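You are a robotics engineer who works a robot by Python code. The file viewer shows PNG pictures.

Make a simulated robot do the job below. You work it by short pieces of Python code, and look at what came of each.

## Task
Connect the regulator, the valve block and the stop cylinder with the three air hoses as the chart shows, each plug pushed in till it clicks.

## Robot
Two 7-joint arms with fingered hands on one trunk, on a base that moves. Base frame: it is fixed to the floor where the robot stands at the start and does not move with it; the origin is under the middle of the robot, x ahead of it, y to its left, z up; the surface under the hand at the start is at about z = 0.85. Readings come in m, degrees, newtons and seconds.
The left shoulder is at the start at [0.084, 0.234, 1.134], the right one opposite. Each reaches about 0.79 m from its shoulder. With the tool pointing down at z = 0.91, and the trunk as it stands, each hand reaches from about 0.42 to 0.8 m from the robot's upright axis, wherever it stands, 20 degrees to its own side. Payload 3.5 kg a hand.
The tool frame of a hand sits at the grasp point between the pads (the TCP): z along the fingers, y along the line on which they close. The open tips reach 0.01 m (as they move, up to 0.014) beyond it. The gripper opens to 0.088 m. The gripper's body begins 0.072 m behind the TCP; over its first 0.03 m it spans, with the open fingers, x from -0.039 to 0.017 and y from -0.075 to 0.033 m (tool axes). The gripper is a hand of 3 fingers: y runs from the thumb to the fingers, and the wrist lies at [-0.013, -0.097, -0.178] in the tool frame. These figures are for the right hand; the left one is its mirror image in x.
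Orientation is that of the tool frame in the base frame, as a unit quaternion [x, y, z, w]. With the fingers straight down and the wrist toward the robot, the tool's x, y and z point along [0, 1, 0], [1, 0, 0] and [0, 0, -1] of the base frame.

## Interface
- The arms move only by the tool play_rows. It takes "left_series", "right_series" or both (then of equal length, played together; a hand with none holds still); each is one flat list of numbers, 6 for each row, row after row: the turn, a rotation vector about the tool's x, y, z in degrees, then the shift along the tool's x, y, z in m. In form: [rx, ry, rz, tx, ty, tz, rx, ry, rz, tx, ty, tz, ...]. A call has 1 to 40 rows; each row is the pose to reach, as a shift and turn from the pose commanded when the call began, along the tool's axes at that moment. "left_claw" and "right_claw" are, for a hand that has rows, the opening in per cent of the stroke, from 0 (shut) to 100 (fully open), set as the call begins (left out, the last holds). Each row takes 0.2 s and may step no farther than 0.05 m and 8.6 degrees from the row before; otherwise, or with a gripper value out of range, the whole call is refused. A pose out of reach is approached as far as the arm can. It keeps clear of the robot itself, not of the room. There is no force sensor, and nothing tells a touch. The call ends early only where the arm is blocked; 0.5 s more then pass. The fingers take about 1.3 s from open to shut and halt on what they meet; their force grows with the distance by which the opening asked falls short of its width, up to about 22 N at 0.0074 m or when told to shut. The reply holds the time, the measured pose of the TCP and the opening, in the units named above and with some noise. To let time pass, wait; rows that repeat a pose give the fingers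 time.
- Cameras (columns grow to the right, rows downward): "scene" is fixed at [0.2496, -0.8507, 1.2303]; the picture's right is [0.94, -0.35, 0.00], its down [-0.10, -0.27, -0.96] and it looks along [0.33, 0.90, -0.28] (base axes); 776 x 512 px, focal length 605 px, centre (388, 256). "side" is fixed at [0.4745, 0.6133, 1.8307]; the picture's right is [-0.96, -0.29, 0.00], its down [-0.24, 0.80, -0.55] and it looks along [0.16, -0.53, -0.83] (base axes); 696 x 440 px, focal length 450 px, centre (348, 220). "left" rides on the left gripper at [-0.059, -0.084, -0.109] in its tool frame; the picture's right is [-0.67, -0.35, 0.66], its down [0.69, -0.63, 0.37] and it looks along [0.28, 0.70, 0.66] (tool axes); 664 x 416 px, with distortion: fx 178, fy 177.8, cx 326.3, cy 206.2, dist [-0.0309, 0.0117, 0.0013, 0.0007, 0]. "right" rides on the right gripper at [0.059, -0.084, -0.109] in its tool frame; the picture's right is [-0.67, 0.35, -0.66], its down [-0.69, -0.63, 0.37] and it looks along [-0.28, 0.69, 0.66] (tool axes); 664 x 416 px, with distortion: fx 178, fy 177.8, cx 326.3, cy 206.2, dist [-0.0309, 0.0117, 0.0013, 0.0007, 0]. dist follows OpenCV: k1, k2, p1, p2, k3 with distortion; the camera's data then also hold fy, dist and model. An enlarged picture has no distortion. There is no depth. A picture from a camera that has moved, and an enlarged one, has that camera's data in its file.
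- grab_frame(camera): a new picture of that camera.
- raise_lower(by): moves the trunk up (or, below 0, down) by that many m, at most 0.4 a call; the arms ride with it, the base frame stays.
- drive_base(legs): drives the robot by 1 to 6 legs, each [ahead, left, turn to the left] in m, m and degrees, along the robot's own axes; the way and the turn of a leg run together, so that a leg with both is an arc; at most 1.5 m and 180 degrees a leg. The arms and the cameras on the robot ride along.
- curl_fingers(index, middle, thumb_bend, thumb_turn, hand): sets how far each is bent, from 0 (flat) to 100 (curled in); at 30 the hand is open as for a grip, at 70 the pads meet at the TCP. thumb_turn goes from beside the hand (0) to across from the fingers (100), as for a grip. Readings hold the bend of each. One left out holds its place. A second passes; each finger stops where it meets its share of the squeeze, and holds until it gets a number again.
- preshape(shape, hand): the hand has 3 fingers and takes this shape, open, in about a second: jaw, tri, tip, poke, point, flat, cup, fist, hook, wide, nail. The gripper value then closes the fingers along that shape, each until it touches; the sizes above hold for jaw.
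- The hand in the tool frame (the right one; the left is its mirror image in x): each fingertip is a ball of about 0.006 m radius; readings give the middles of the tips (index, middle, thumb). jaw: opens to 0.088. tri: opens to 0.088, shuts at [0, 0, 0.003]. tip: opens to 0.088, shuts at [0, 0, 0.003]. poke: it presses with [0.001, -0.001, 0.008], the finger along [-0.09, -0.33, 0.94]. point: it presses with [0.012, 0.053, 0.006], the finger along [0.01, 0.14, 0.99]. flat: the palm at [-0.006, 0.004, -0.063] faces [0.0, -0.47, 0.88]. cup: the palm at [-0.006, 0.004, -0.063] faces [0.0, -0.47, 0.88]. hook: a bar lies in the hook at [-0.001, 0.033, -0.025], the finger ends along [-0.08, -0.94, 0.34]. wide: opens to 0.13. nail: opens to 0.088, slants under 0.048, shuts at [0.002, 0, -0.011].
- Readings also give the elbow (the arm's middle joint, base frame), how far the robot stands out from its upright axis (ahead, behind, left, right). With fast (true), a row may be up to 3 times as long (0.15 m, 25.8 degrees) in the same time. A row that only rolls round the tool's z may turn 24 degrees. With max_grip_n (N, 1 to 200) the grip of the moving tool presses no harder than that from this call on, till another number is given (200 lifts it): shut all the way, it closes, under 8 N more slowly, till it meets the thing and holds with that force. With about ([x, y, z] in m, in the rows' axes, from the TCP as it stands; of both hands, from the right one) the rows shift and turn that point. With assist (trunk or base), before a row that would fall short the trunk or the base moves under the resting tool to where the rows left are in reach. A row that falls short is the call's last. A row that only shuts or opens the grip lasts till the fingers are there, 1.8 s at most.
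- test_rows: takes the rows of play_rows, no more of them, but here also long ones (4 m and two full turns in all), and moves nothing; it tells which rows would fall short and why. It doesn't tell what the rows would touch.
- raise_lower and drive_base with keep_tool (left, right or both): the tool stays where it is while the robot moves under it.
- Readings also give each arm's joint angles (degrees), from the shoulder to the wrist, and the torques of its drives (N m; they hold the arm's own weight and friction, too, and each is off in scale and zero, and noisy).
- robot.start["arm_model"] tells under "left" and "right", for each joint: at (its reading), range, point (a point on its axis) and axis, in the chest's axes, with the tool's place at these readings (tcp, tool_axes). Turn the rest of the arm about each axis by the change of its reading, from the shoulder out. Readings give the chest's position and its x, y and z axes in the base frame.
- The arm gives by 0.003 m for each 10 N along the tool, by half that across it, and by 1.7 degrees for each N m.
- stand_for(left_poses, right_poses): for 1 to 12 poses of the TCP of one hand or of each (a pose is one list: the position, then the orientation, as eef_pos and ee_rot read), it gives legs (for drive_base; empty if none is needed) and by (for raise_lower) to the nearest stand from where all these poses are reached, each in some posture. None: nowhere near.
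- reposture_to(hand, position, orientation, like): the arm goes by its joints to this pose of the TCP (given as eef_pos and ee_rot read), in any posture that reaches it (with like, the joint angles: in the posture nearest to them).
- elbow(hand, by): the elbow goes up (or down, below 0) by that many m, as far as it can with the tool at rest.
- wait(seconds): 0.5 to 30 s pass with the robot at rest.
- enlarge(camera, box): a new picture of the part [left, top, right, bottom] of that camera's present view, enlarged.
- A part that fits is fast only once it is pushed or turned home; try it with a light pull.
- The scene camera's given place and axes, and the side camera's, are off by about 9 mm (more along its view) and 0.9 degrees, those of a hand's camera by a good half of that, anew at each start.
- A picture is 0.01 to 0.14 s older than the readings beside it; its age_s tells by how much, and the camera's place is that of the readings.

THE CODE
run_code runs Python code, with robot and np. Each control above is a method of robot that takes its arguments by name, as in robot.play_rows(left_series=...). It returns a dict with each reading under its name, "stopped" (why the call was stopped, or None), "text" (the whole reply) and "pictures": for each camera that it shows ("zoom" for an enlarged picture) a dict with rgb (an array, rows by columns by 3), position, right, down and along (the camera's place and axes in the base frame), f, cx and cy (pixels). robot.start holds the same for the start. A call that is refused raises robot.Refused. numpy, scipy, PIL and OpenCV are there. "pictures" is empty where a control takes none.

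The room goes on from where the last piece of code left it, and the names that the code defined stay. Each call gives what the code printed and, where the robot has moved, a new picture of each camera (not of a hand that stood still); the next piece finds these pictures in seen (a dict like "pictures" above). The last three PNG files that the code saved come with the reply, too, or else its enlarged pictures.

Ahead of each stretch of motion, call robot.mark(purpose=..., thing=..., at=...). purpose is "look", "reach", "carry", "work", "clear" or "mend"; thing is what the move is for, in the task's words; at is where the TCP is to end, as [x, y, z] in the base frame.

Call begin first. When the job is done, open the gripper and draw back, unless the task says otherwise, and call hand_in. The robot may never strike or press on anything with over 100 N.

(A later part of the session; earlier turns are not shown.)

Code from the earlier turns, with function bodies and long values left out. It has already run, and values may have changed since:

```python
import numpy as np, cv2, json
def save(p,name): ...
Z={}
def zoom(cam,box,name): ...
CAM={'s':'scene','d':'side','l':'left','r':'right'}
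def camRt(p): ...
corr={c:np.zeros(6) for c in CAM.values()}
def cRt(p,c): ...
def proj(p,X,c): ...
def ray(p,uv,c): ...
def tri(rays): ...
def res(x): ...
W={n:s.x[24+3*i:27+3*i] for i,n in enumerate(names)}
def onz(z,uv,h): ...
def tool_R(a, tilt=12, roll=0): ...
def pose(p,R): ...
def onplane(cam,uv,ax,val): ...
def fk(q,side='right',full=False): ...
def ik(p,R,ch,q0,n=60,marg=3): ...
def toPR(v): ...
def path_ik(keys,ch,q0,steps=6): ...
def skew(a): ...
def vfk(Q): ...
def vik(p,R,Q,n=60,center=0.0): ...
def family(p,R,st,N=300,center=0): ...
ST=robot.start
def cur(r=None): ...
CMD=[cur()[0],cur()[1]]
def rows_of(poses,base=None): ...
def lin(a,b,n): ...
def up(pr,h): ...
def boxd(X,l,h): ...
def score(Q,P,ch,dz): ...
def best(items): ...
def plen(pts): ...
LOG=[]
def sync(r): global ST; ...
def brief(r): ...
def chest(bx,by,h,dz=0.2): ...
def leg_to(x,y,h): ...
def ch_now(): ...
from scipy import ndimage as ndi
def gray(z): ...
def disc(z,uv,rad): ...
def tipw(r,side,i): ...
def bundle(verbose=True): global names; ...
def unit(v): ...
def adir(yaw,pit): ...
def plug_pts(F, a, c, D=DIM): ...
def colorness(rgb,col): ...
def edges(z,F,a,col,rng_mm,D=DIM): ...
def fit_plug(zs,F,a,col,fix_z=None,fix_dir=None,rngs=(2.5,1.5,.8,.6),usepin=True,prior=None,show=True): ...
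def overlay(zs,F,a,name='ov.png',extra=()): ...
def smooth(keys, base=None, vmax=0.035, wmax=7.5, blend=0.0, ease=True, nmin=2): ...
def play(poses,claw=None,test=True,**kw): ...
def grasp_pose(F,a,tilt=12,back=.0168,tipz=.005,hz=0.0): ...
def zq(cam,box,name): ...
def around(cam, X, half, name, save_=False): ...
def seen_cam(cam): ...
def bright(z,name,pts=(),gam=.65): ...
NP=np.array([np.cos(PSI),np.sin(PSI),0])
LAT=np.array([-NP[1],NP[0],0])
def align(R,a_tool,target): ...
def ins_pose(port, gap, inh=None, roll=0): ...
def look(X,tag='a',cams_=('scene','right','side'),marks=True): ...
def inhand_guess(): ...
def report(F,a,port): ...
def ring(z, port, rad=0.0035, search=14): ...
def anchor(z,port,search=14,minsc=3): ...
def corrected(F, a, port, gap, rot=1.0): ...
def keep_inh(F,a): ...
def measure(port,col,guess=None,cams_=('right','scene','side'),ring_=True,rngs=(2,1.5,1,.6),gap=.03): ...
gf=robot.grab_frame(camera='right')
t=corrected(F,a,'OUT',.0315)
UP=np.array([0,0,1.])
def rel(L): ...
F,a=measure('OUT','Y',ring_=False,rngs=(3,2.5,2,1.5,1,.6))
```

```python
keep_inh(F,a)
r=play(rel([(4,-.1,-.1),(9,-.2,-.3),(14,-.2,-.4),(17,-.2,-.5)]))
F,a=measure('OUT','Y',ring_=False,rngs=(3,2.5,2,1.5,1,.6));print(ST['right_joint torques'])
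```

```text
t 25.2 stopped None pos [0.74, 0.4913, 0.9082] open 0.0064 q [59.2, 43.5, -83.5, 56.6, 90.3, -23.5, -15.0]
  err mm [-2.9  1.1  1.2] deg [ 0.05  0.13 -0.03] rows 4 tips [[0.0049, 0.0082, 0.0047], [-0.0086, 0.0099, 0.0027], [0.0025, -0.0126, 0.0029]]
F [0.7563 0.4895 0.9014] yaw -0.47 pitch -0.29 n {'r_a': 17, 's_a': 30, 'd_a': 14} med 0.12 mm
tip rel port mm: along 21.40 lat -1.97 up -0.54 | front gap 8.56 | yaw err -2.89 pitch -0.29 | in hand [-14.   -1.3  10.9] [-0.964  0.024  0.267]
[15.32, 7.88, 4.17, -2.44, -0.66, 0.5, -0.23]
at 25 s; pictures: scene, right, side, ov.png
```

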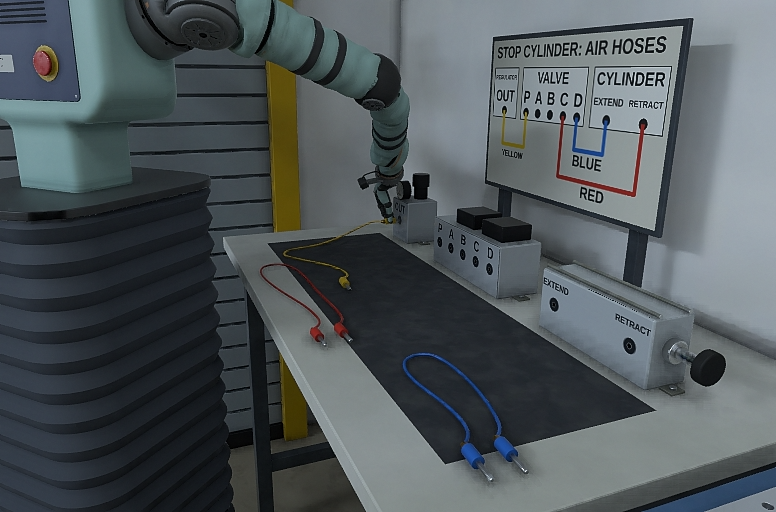

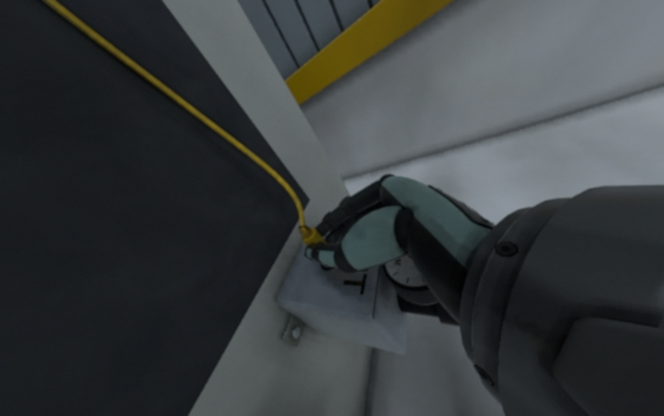

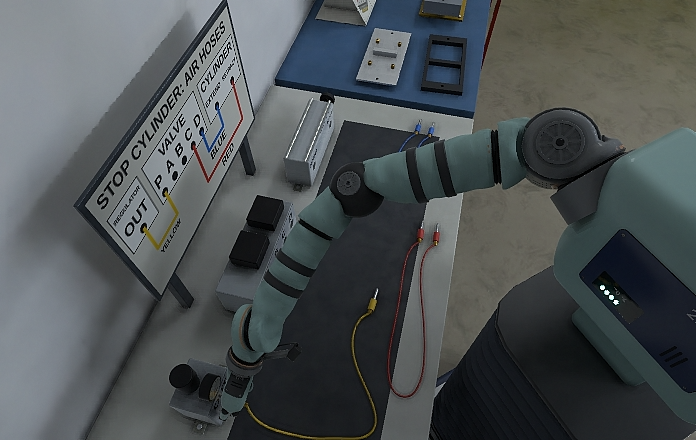

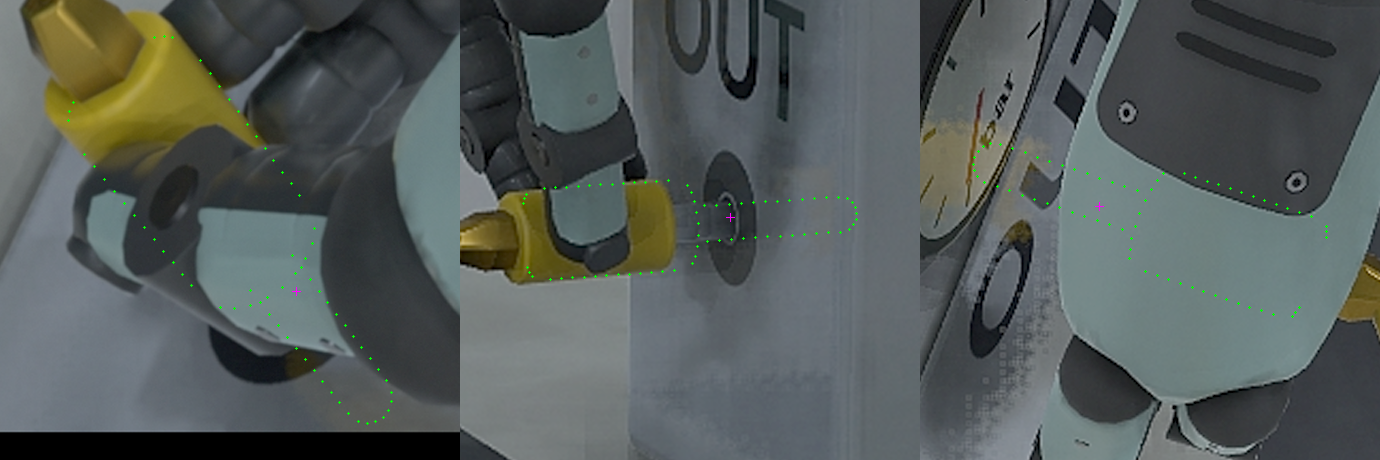

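```python
def gap_scan(port,col,zs=('s_a',),g0=-.002,g1=.032,a_=None):
    # body outline score along the port's axis
    a_=NP if a_ is None else a_;best_=[]
    for z in zs:
        p=Z[z];c=corr[CAM[z[0]]];t=cRt(p,c)[1];Cc=ndi.gaussian_filter(colorness(p['rgb'],col),.7);S=[]
        gs=np.arange(g0,g1,.0001)
        for g_ in gs:
            pts,nr,kd=plug_pts(W[port]-NP*g_,a_,t);k=kd==2
            f=lambda U:ndi.map_coordinates(Cc,[U[:,1]-.5,U[:,0]-.5],order=1,mode='nearest')
            S.append(np.clip(f(proj(p,pts[k]-nr[k]*.0005,c))-f(proj(p,pts[k]+nr[k]*.0005,c)),-5,25).mean())
        j=int(np.argmax(S));best_.append(gs[j]);print(z,'gap %.1f mm score %.1f'%(gs[j]*1e3,S[j]))
    return best_[0]
gp=gap_scan('OUT','Y',('s_a','r_a'))
overlay(['r_a','s_a','d_a'],W['OUT']-NP*gp,NP,extra=[W['OUT']]);report(W['OUT']-NP*gp,NP,'OUT')
def jac(q):
    pp,RR,P,A=fk(q,full=True);cp,cr=ch_now();return cr@np.cross(A,pp-P).T
for l in LOG[-8:]: print(l['time'],l['right_joint torques'],l['right_joint angles'])
print('torque per N along NP',(jac(ST['right_joint angles']).T@NP).round(3))
bright('s_a','s_a.png',[(tipw(ST,'right',i),.006) for i in range(3)])
```

```text
s_a gap 12.6 mm score 24.4
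r_a gap 13.4 mm score 9.8
tip rel port mm: along 17.40 lat -0.00 up 0.00 | front gap 12.60 | yaw err 0.00 pitch 0.00 | in hand [-10.2  -1.2   9.4] [-0.962  0.074  0.261]
15.2 [5.12, 4.86, 2.65, 3.57, -0.46, -0.25, 0.03] [2.8, 48.5, -42.9, 113.9, 39.0, -116.9, 132.9]
19.1 [13.76, 4.94, 4.2, 0.62, -0.14, 0.22, 0.09] [56.0, 45.4, -79.0, 63.9, 87.4, -27.0, -11.5]
20.3 [14.45, 5.1, 4.07, 0.55, -0.04, 0.26, 0.02] [55.4, 44.8, -76.6, 60.8, 94.7, -28.8, -21.6]
21.1 [14.14, 5.85, 3.86, 0.85, -0.08, 0.25, 0.06] [56.3, 45.5, -79.3, 63.4, 85.2, -26.3, -11.8]
22.0 [13.48, 4.83, 4.26, 0.71, -0.18, 0.28, 0.0] [54.9, 45.8, -78.2, 68.8, 57.2, -30.2, 19.7]
22.8 [14.72, 5.0, 3.9, 0.3, -0.07, 0.16, 0.03] [59.1, 46.0, -85.1, 65.5, 73.0, -24.1, 4.7]
24.0 [14.08, 5.08, 3.85, 0.13, -0.09, 0.26, 0.02] [59.7, 45.3, -85.6, 62.3, 79.4, -23.2, -2.1]
25.2 [15.32, 7.88, 4.17, -2.44, -0.66, 0.5, -0.23] [59.2, 43.5, -83.5, 56.6, 90.3, -23.5, -15.0]
torque per N along NP [ 0.19   0.532  0.07  -0.412 -0.093  0.018 -0.03 ]
at 25 s; pictures: ov.png, s_a.png
```

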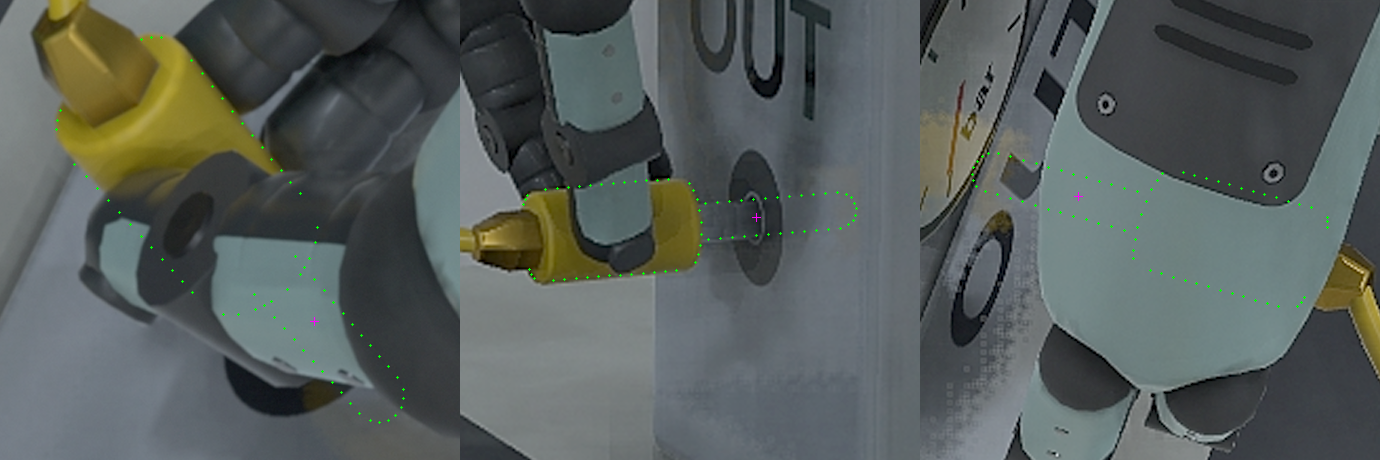

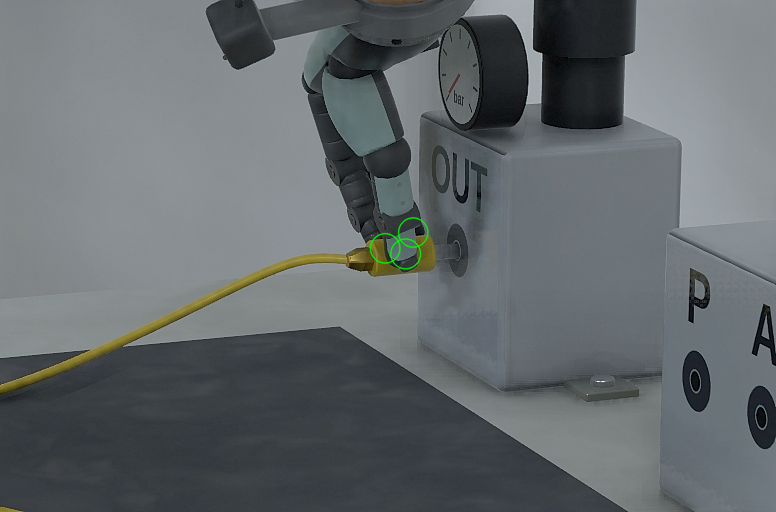

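```python
print('gauge',tri([ray(Z[z],uv,corr[CAM[z[0]]]) for z,uv in [('s_valve',(148,103)),('d_reg',(348,203)),('l_reg',(250,195))]])-W['OUT'])
def hold_pose(F,tilt=12,back=.0172,dz=-.0005,dy=0.):
    R=tool_R(NP,tilt);return F-NP*back+UP*dz+LAT*dy-R@np.array([-.001,-.001,.0026]),R
t=hold_pose(W['OUT']-NP*gp);print(t[0],CMD[0])
robot.mark(purpose='mend',thing='yellow plug in OUT, firmer grip',at=[float(v) for v in t[0]])
r=play([tuple(CMD)],claw=27,max_grip_n=200)
r=play(smooth([t],vmax=.005,wmax=3,ease=False))
gp=gap_scan('OUT','Y',[around('scene',W['OUT']-NP*.03,0,'s_a') and 's_a'])
look(W['OUT']-NP*.03)
```

```text
gauge [-0.0005  0.0001  0.0734]
[0.7335 0.49   0.9036] [0.7429 0.4902 0.907 ]
t 26.5 stopped None pos [0.743, 0.4896, 0.9062] open 0.0222 q [59.1, 43.6, -83.5, 56.5, 90.2, -23.3, -15.0]
  err mm [ 0.1 -0.6 -0.8] deg [-0.08  0.02  0.07] rows 1 tips [[0.0057, 0.018, 0.0036], [-0.0088, 0.0181, 0.0025], [0.0009, -0.0187, 0.0031]]
t 27.5 stopped None pos [0.7332, 0.4914, 0.9034] open 0.0221 q [56.2, 42.5, -76.7, 53.9, 103.9, -29.0, -32.1]
  err mm [-0.3  1.4 -0.2] deg [-0.05  0.05  0.22] rows 3 tips [[0.0057, 0.018, 0.0036], [-0.0088, 0.0181, 0.0025], [0.0002, -0.018, 0.0031]]
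s_a gap 12.6 mm score 24.1
at 27 s; pictures: scene, right, side, s_a.png, r_a.png, d_a.png
```

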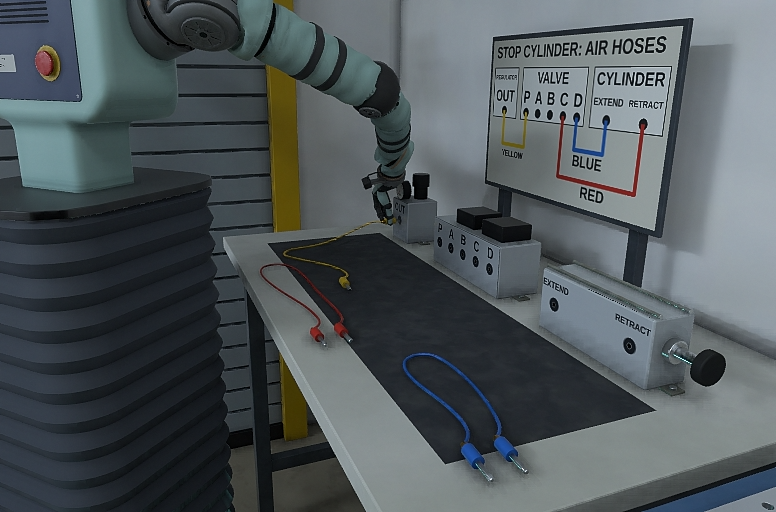

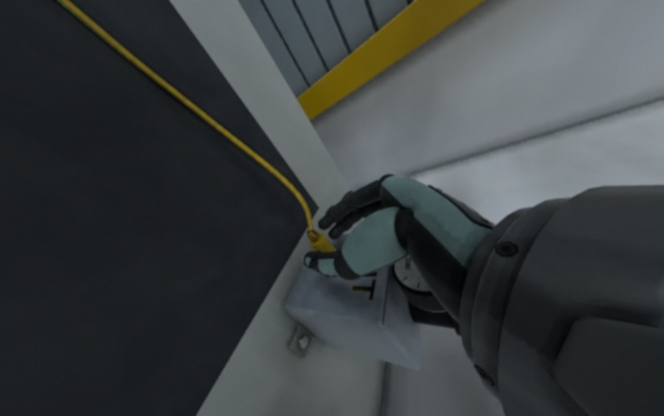

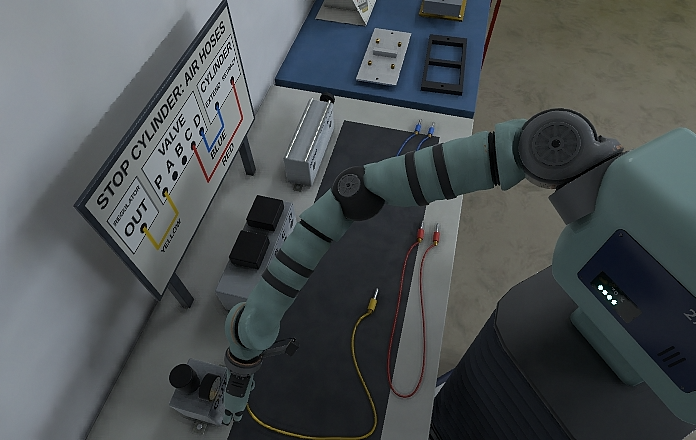

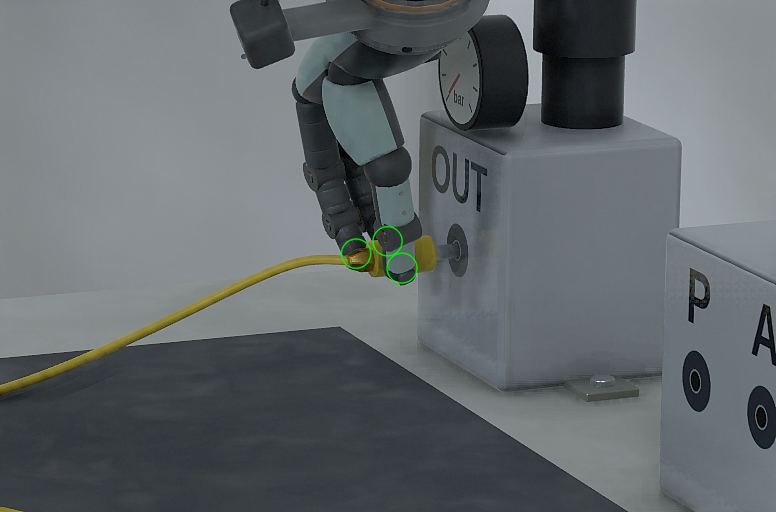

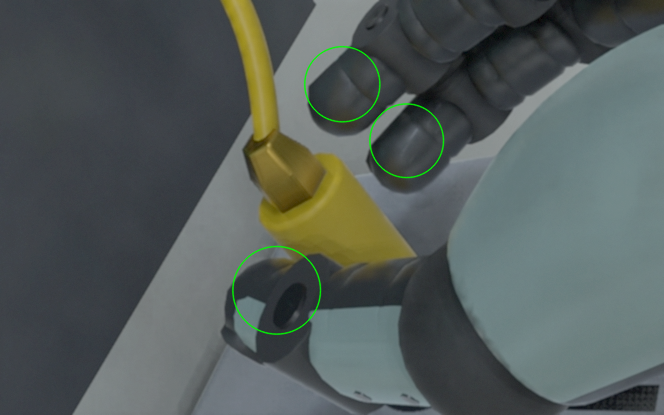

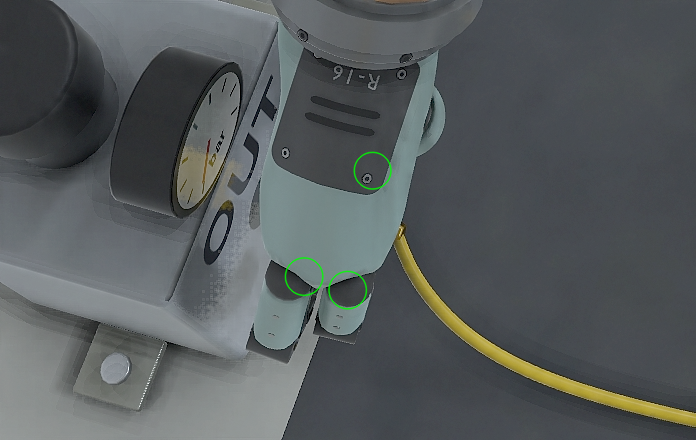

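```python
robot.mark(purpose='work',thing='push yellow plug into OUT till it clicks',at=[float(v) for v in CMD[0]+NP*.013])
r=play([tuple(CMD)],claw=0);tau0=np.array(r['right_joint torques'])
def force(tau0):
    d=np.array(ST['right_joint torques'])-tau0;J=jac(ST['right_joint angles']);w=1/np.array([.6,.6,.4,.35,.08,.08,.06])
    f=np.linalg.lstsq(J.T*w[:,None],d*w,rcond=None)[0];print('force N along %.1f lat %.1f up %.1f'%(f@NP,f@LAT,f[2]),d.round(2))
r=play(rel([(2.5,0,0),(5.5,0,0),(8,0,0)]));force(tau0)
look(W['OUT']-NP*.03,cams_=('scene','right'));gp=gap_scan('OUT','Y',('s_a','r_a'))
```

```text
t 28.6 stopped None pos [0.7332, 0.4915, 0.9036] open 0.0076 q [56.3, 42.6, -76.8, 54.1, 103.6, -28.9, -31.7]
  err mm [-0.3  1.5  0. ] deg [-0.04  0.05  0.11] rows 1 tips [[0.0058, 0.009, 0.0043], [-0.01, 0.0101, 0.0033], [-0.0005, -0.0129, 0.0033]]
t 29.5 stopped None pos [0.7376, 0.4913, 0.9034] open 0.0067 q [55.8, 41.1, -74.4, 50.6, 106.7, -30.9, -36.0]
  err mm [-3.9  1.  -0.2] deg [-0.05  0.17  0.22] rows 3 tips [[0.0067, 0.0081, 0.0038], [-0.0088, 0.0095, 0.0027], [0.0022, -0.0112, 0.0033]]
force N along 10.0 lat 0.7 up -0.3 [ 2.5   4.27  1.13 -3.88 -0.89  0.73 -0.41]
s_a gap 12.0 mm score 24.3
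r_a gap 27.3 mm score 6.7
at 30 s; pictures: scene, right, side, s_a.png, r_a.png
```

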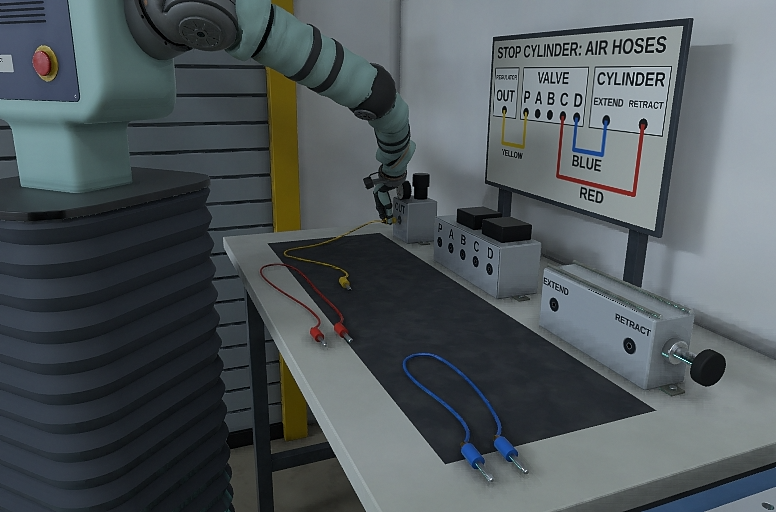

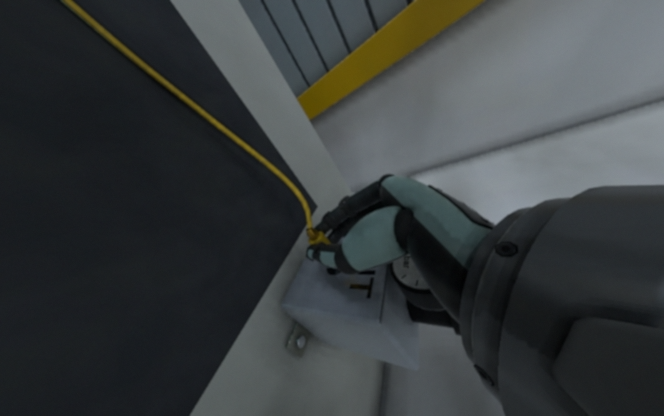

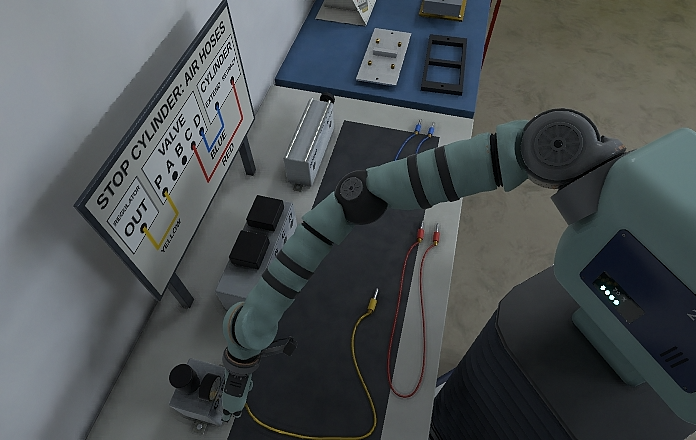

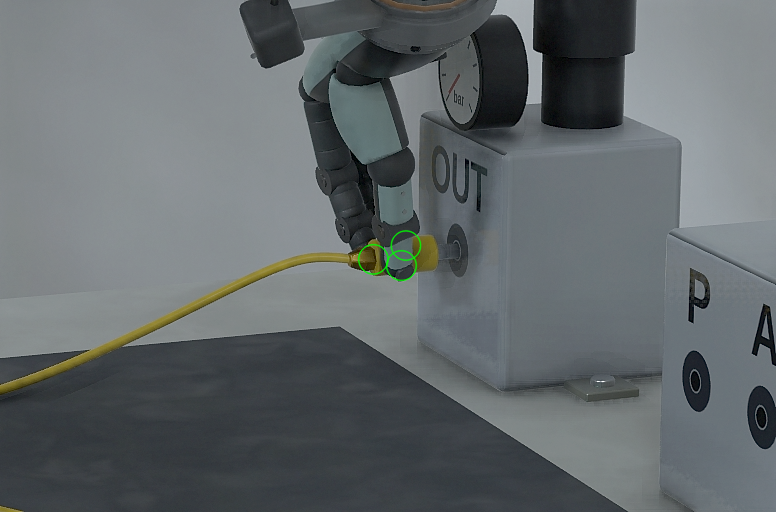

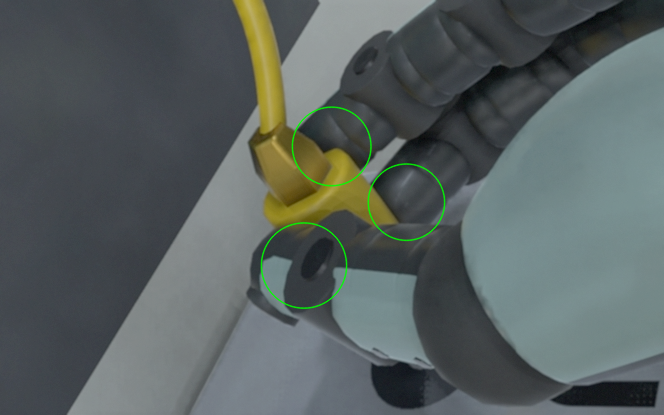

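```python
r=play(rel([(2,0,0),(4,0,0),(6,0,0)]));force(tau0)
look(W['OUT']-NP*.03,cams_=('scene','right'));gp=gap_scan('OUT','Y',('s_a',))
```

```text
t 30.6 stopped None pos [0.7434, 0.4911, 0.9034] open 0.0065 q [55.5, 40.1, -72.6, 48.1, 108.6, -32.4, -39.0]
  err mm [-4.1  0.6 -0.2] deg [-0.05  0.28  0.22] rows 3 tips [[0.0067, 0.0081, 0.0038], [-0.0088, 0.0095, 0.0027], [0.0034, -0.0119, 0.0026]]
force N along 12.5 lat 0.8 up -1.0 [ 2.68  6.18  0.54 -4.22 -1.22  0.99 -0.37]
s_a gap 7.3 mm score 24.4
at 31 s; pictures: scene, right, side, s_a.png, r_a.png
```

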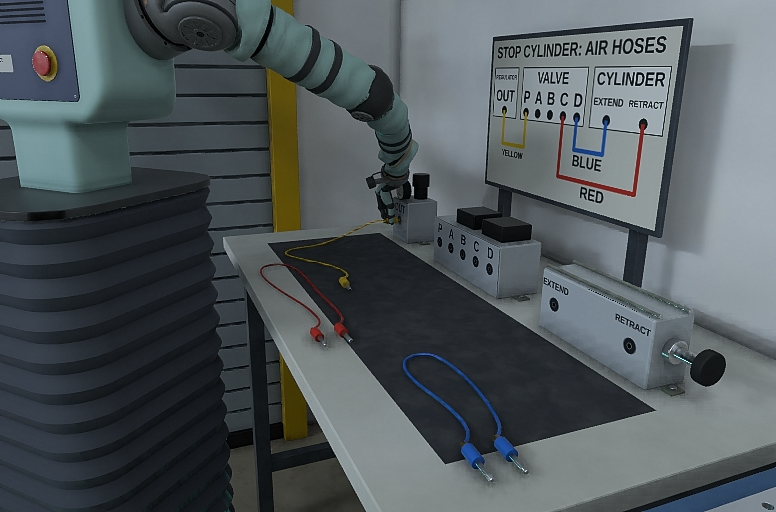

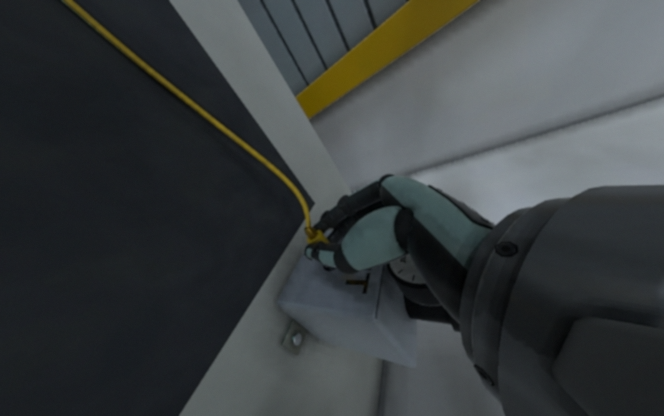

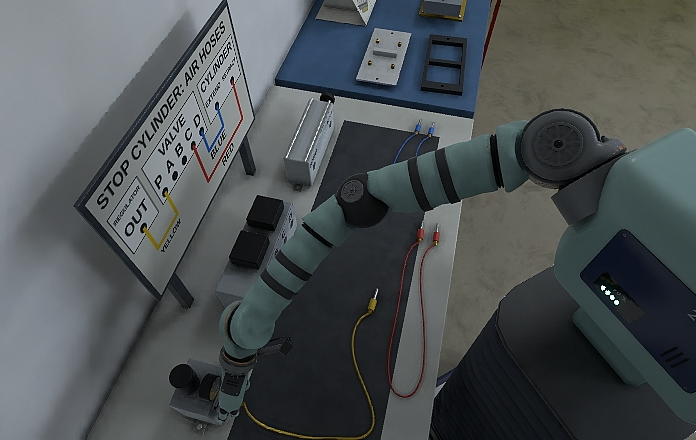

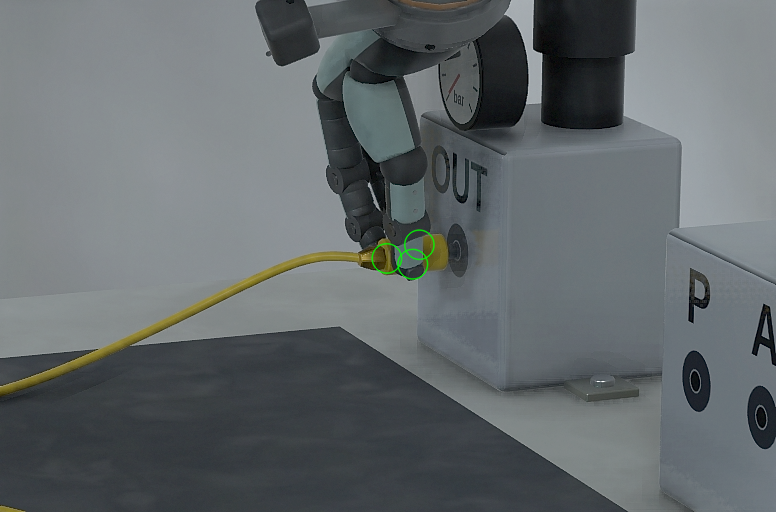

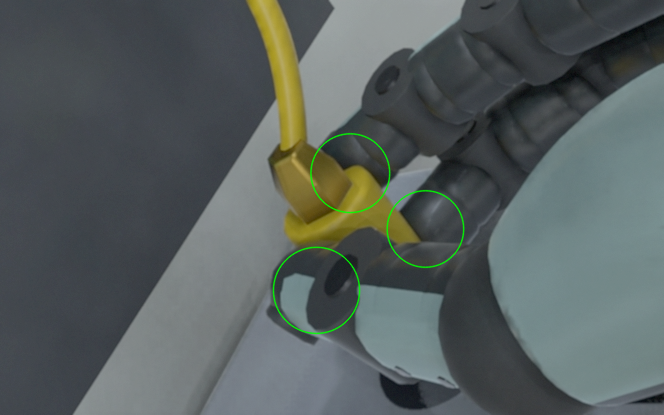

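```python
r=play(rel([(3,0,0),(6,0,0),(8.5,0,0),(9.5,0,0)]));force(tau0)
look(W['OUT']-NP*.03);gp=gap_scan('OUT','Y',('s_a',))
```

```text
t 31.9 stopped None pos [0.7499, 0.4911, 0.9032] open 0.0065 q [55.3, 38.1, -69.9, 43.4, 111.5, -34.7, -43.7]
  err mm [-7.1  0.2 -0.4] deg [-0.07  0.28  0.34] rows 4 tips [[0.0067, 0.0081, 0.0038], [-0.0088, 0.0095, 0.0027], [0.0045, -0.013, 0.0025]]
force N along 15.6 lat 0.4 up 0.6 [ 3.98  8.21  1.15 -5.43 -1.37  1.49 -0.56]
s_a gap 0.7 mm score 20.3
at 32 s; pictures: scene, right, side, s_a.png, r_a.png, d_a.png
```

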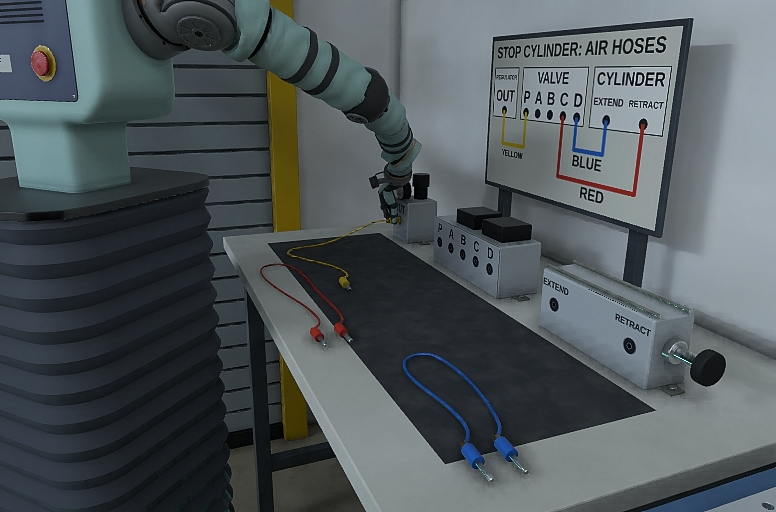

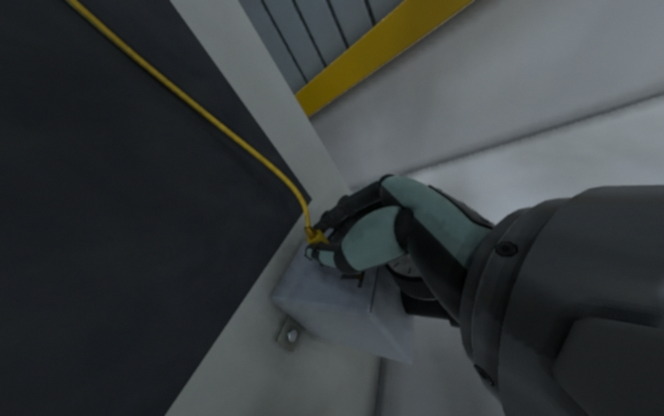

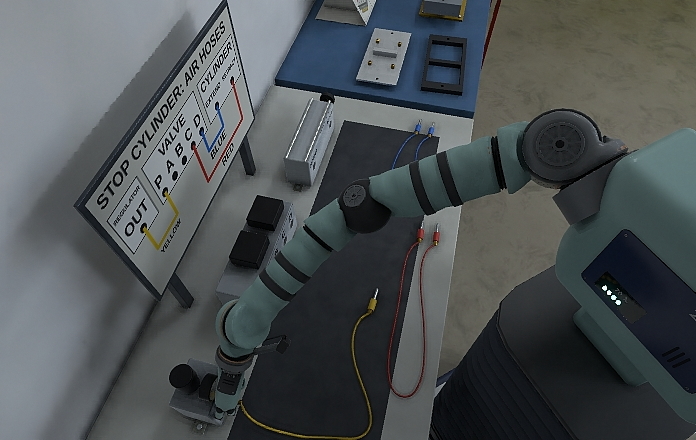

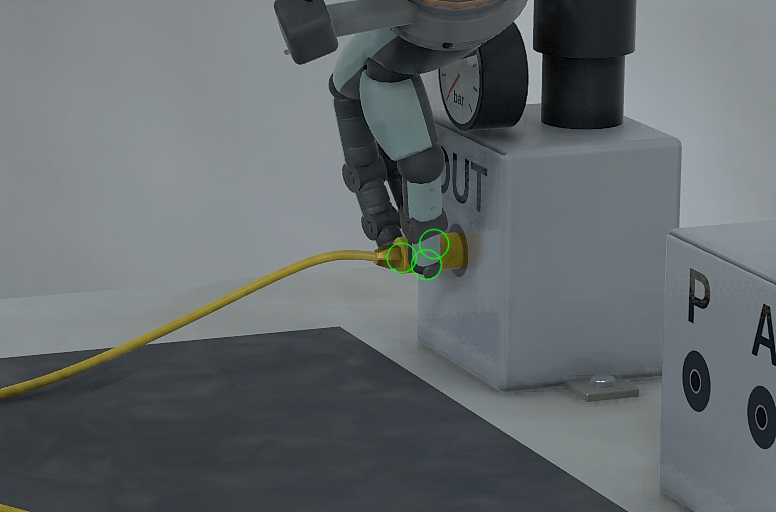

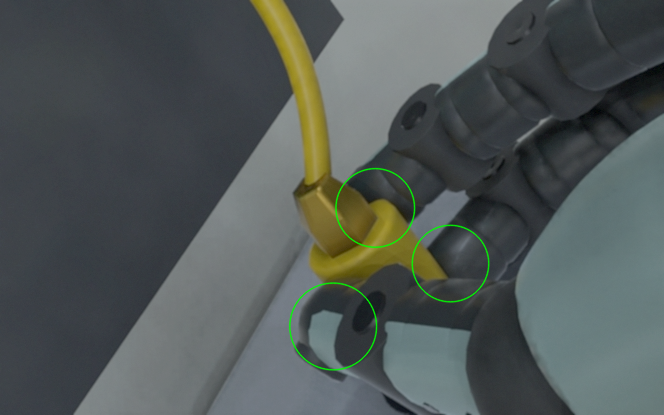

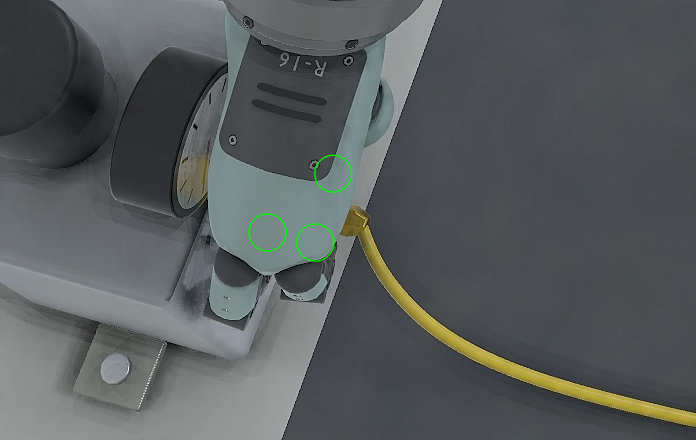

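```python
r=play(rel([(2,0,0),(4,0,0)]));force(tau0)
look(W['OUT']-NP*.03,cams_=('scene',));gp=gap_scan('OUT','Y',('s_a',))
overlay(['s_a'],W['OUT']-NP*gp,NP,extra=[W['OUT']])
```

```text
t 32.5 stopped None pos [0.7512, 0.4915, 0.9034] open 0.0065 q [55.3, 37.3, -68.6, 41.4, 112.7, -35.9, -45.8]
  err mm [-9.8  0.4 -0.2] deg [-0.09  0.17  0.57] rows 2 tips [[0.0067, 0.0081, 0.0038], [-0.0088, 0.0095, 0.0027], [0.0063, -0.0117, 0.0028]]
force N along 20.2 lat 2.9 up -0.0 [ 5.52  9.35  1.86 -6.3  -1.61  2.24 -0.64]
s_a gap 0.7 mm score 20.5
at 32 s; pictures: scene, side, s_a.png, ov.png
```

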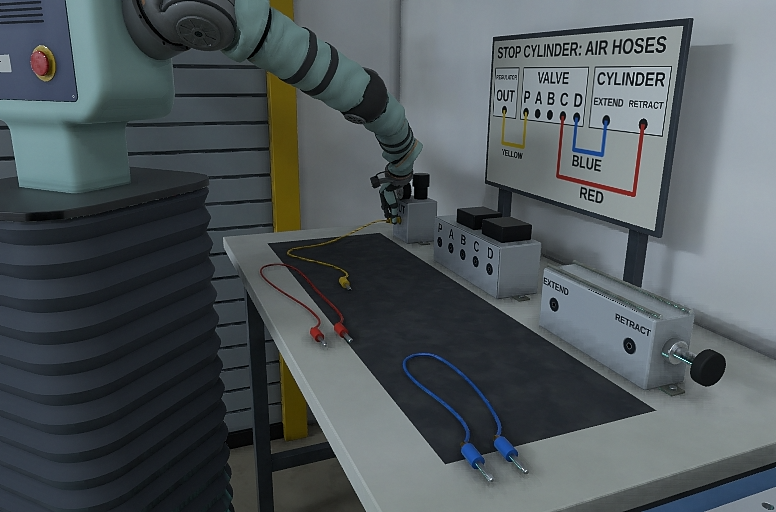

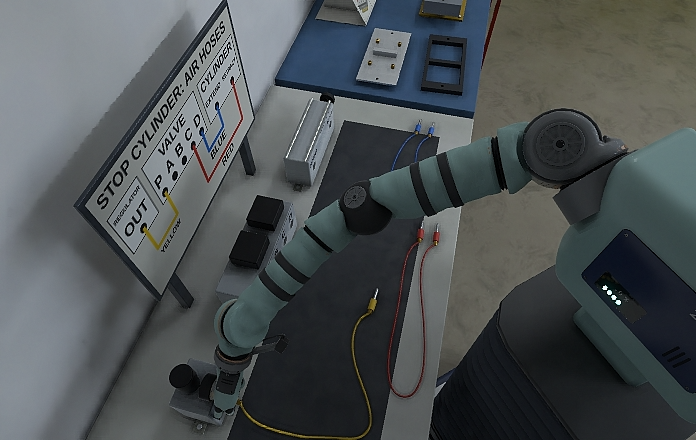

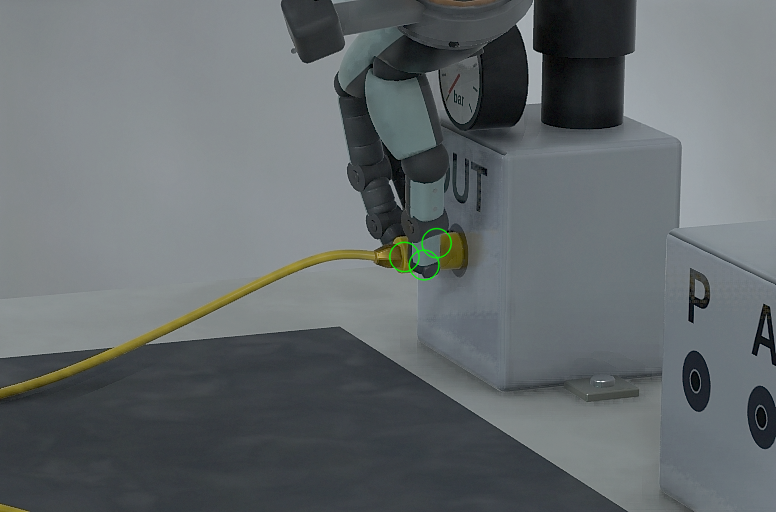

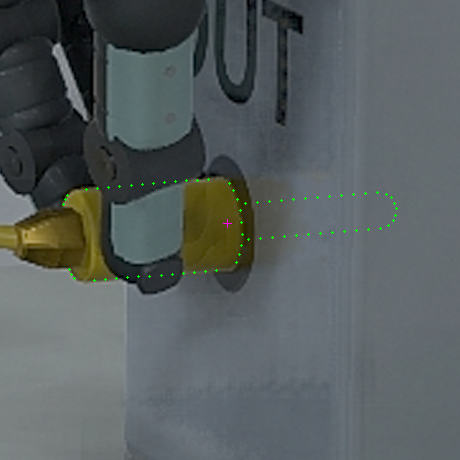

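```python
robot.mark(purpose='work',thing='light pull on yellow plug in OUT',at=[float(v) for v in CMD[0]-NP*.022])
r=play(rel([(-7,0,0),(-14,0,0),(-19,0,0),(-22,0,0)]));force(tau0)
look(W['OUT']-NP*.03,cams_=('scene',));gp=gap_scan('OUT','Y',('s_a',))
```

```text
t 33.7 stopped None pos [0.7452, 0.4893, 0.9024] open 0.0057 q [56.8, 42.1, -77.0, 51.6, 107.2, -29.1, -35.4]
  err mm [ 6.2 -0.9 -1.2] deg [ 0.11 -0.29 -0.11] rows 4 tips [[0.0058, 0.0092, 0.0042], [-0.0104, 0.0091, 0.0028], [0.0006, -0.0127, 0.0029]]
force N along -12.8 lat -2.6 up 0.4 [-3.4  -5.68 -1.67  3.79  1.19 -1.2   0.36]
s_a gap 1.6 mm score 23.8
at 34 s; pictures: scene, right, left, side, s_a.png
```

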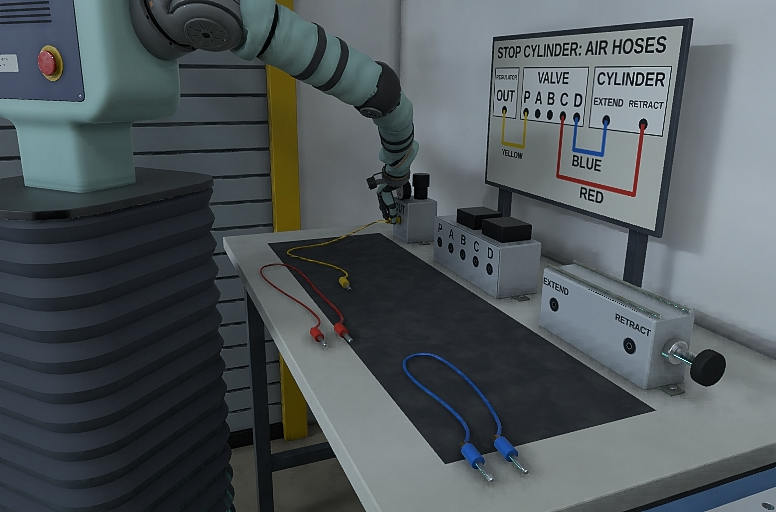

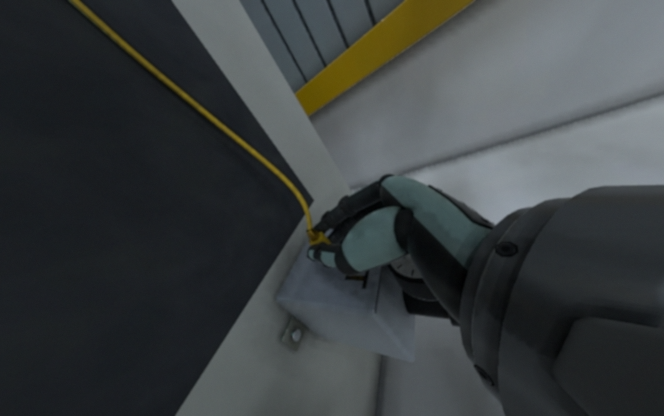

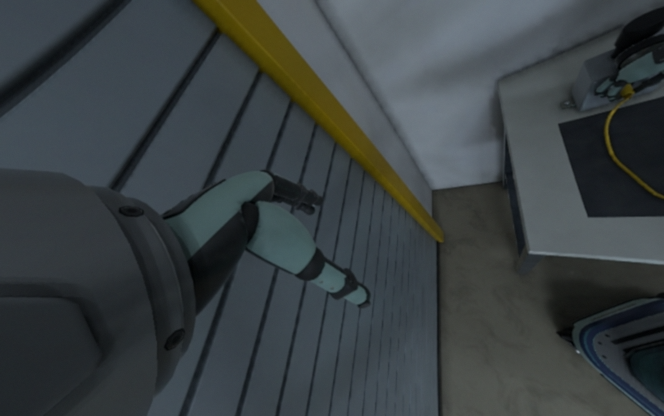

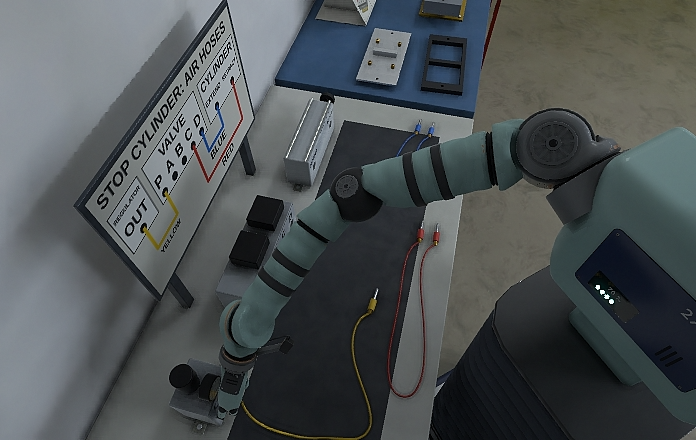

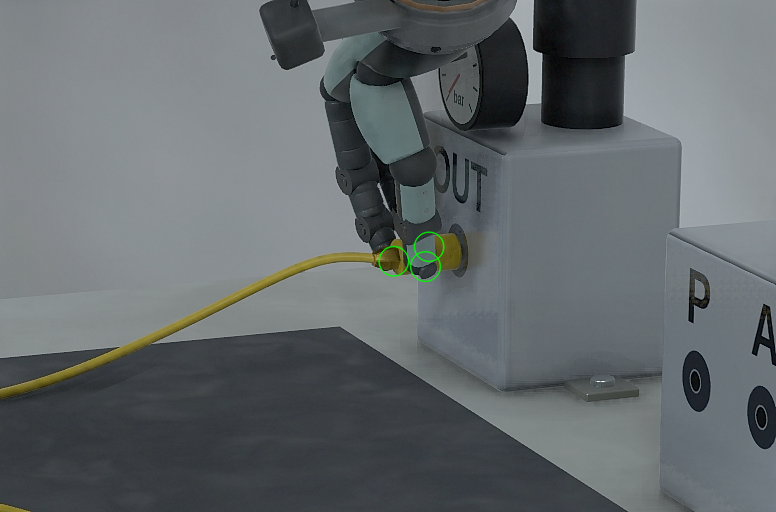

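```python
r=play(rel([(-1.5,0,0),(-2.5,0,0)]));force(tau0)
look(W['OUT']-NP*.03,cams_=('scene',));gp=gap_scan('OUT','Y',('s_a',))
```

```text
t 34.2 stopped None pos [0.7414, 0.4893, 0.9036] open 0.0058 q [56.8, 42.3, -77.3, 52.1, 106.6, -28.7, -34.8]
  err mm [ 4.9 -0.8  0. ] deg [ 0.11 -0.29 -0.11] rows 2 tips [[0.0058, 0.0092, 0.0042], [-0.0089, 0.0101, 0.0025], [0.0019, -0.0121, 0.0027]]
force N along -12.9 lat -2.7 up -0.6 [-3.86 -5.81 -2.09  3.83  1.11 -1.28  0.44]
s_a gap 3.5 mm score 23.7
at 34 s; pictures: scene, side, s_a.png
```

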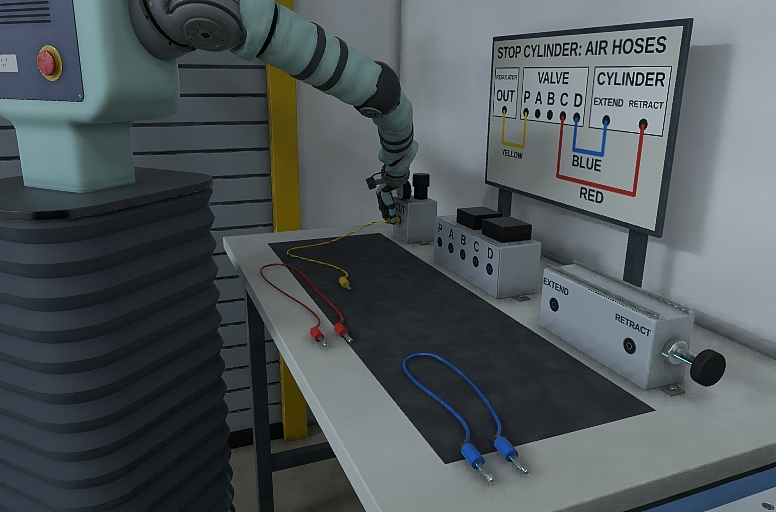

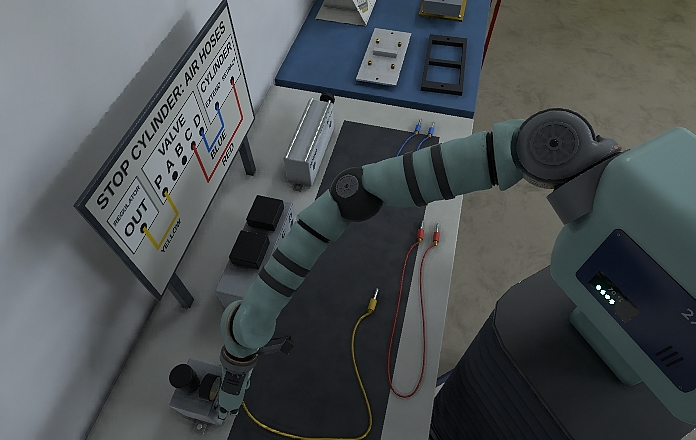

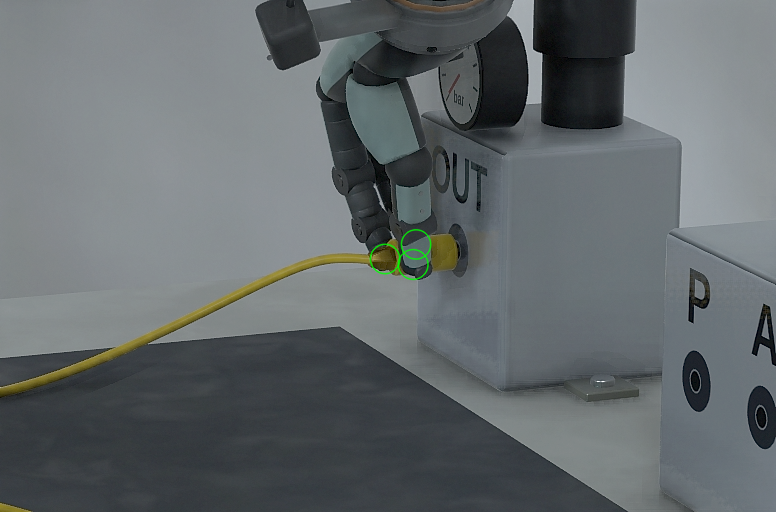

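```python
robot.mark(purpose='work',thing='push yellow plug into OUT till it clicks',at=[float(v) for v in CMD[0]+NP*.02])
r=play(rel([(7,0,0),(14,0,0),(20,0,0),(25,0,0),(29,0,0)]));force(tau0)
look(W['OUT']-NP*.03);gp=gap_scan('OUT','Y',('s_a',))
print([((tipw(ST,'right',i)-W['OUT'])@np.c_[NP,LAT,UP]*1e3).round(1) for i in range(3)])
```

```text
t 35.6 stopped None pos [0.7523, 0.4924, 0.9044] open 0.0066 q [55.7, 36.4, -68.7, 39.0, 115.8, -36.7, -48.9]
  err mm [-13.2   1.1   0.8] deg [-0.01  0.28  0.92] rows 5 tips [[0.006, 0.009, 0.0032], [-0.0089, 0.0078, 0.0008], [0.0094, -0.0123, 0.0019]]
force N along 25.7 lat 2.2 up -0.1 [ 6.1  12.8   1.87 -8.22 -2.09  2.86 -0.75]
s_a gap 3.7 mm score 24.9
[array([-17.8,  11.6,  -1.7]), array([-3.7, 10.6,  3.7]), array([-21. ,  -9.8,  -1.1])]
at 36 s; pictures: scene, right, left, side, s_a.png, r_a.png, d_a.png
```

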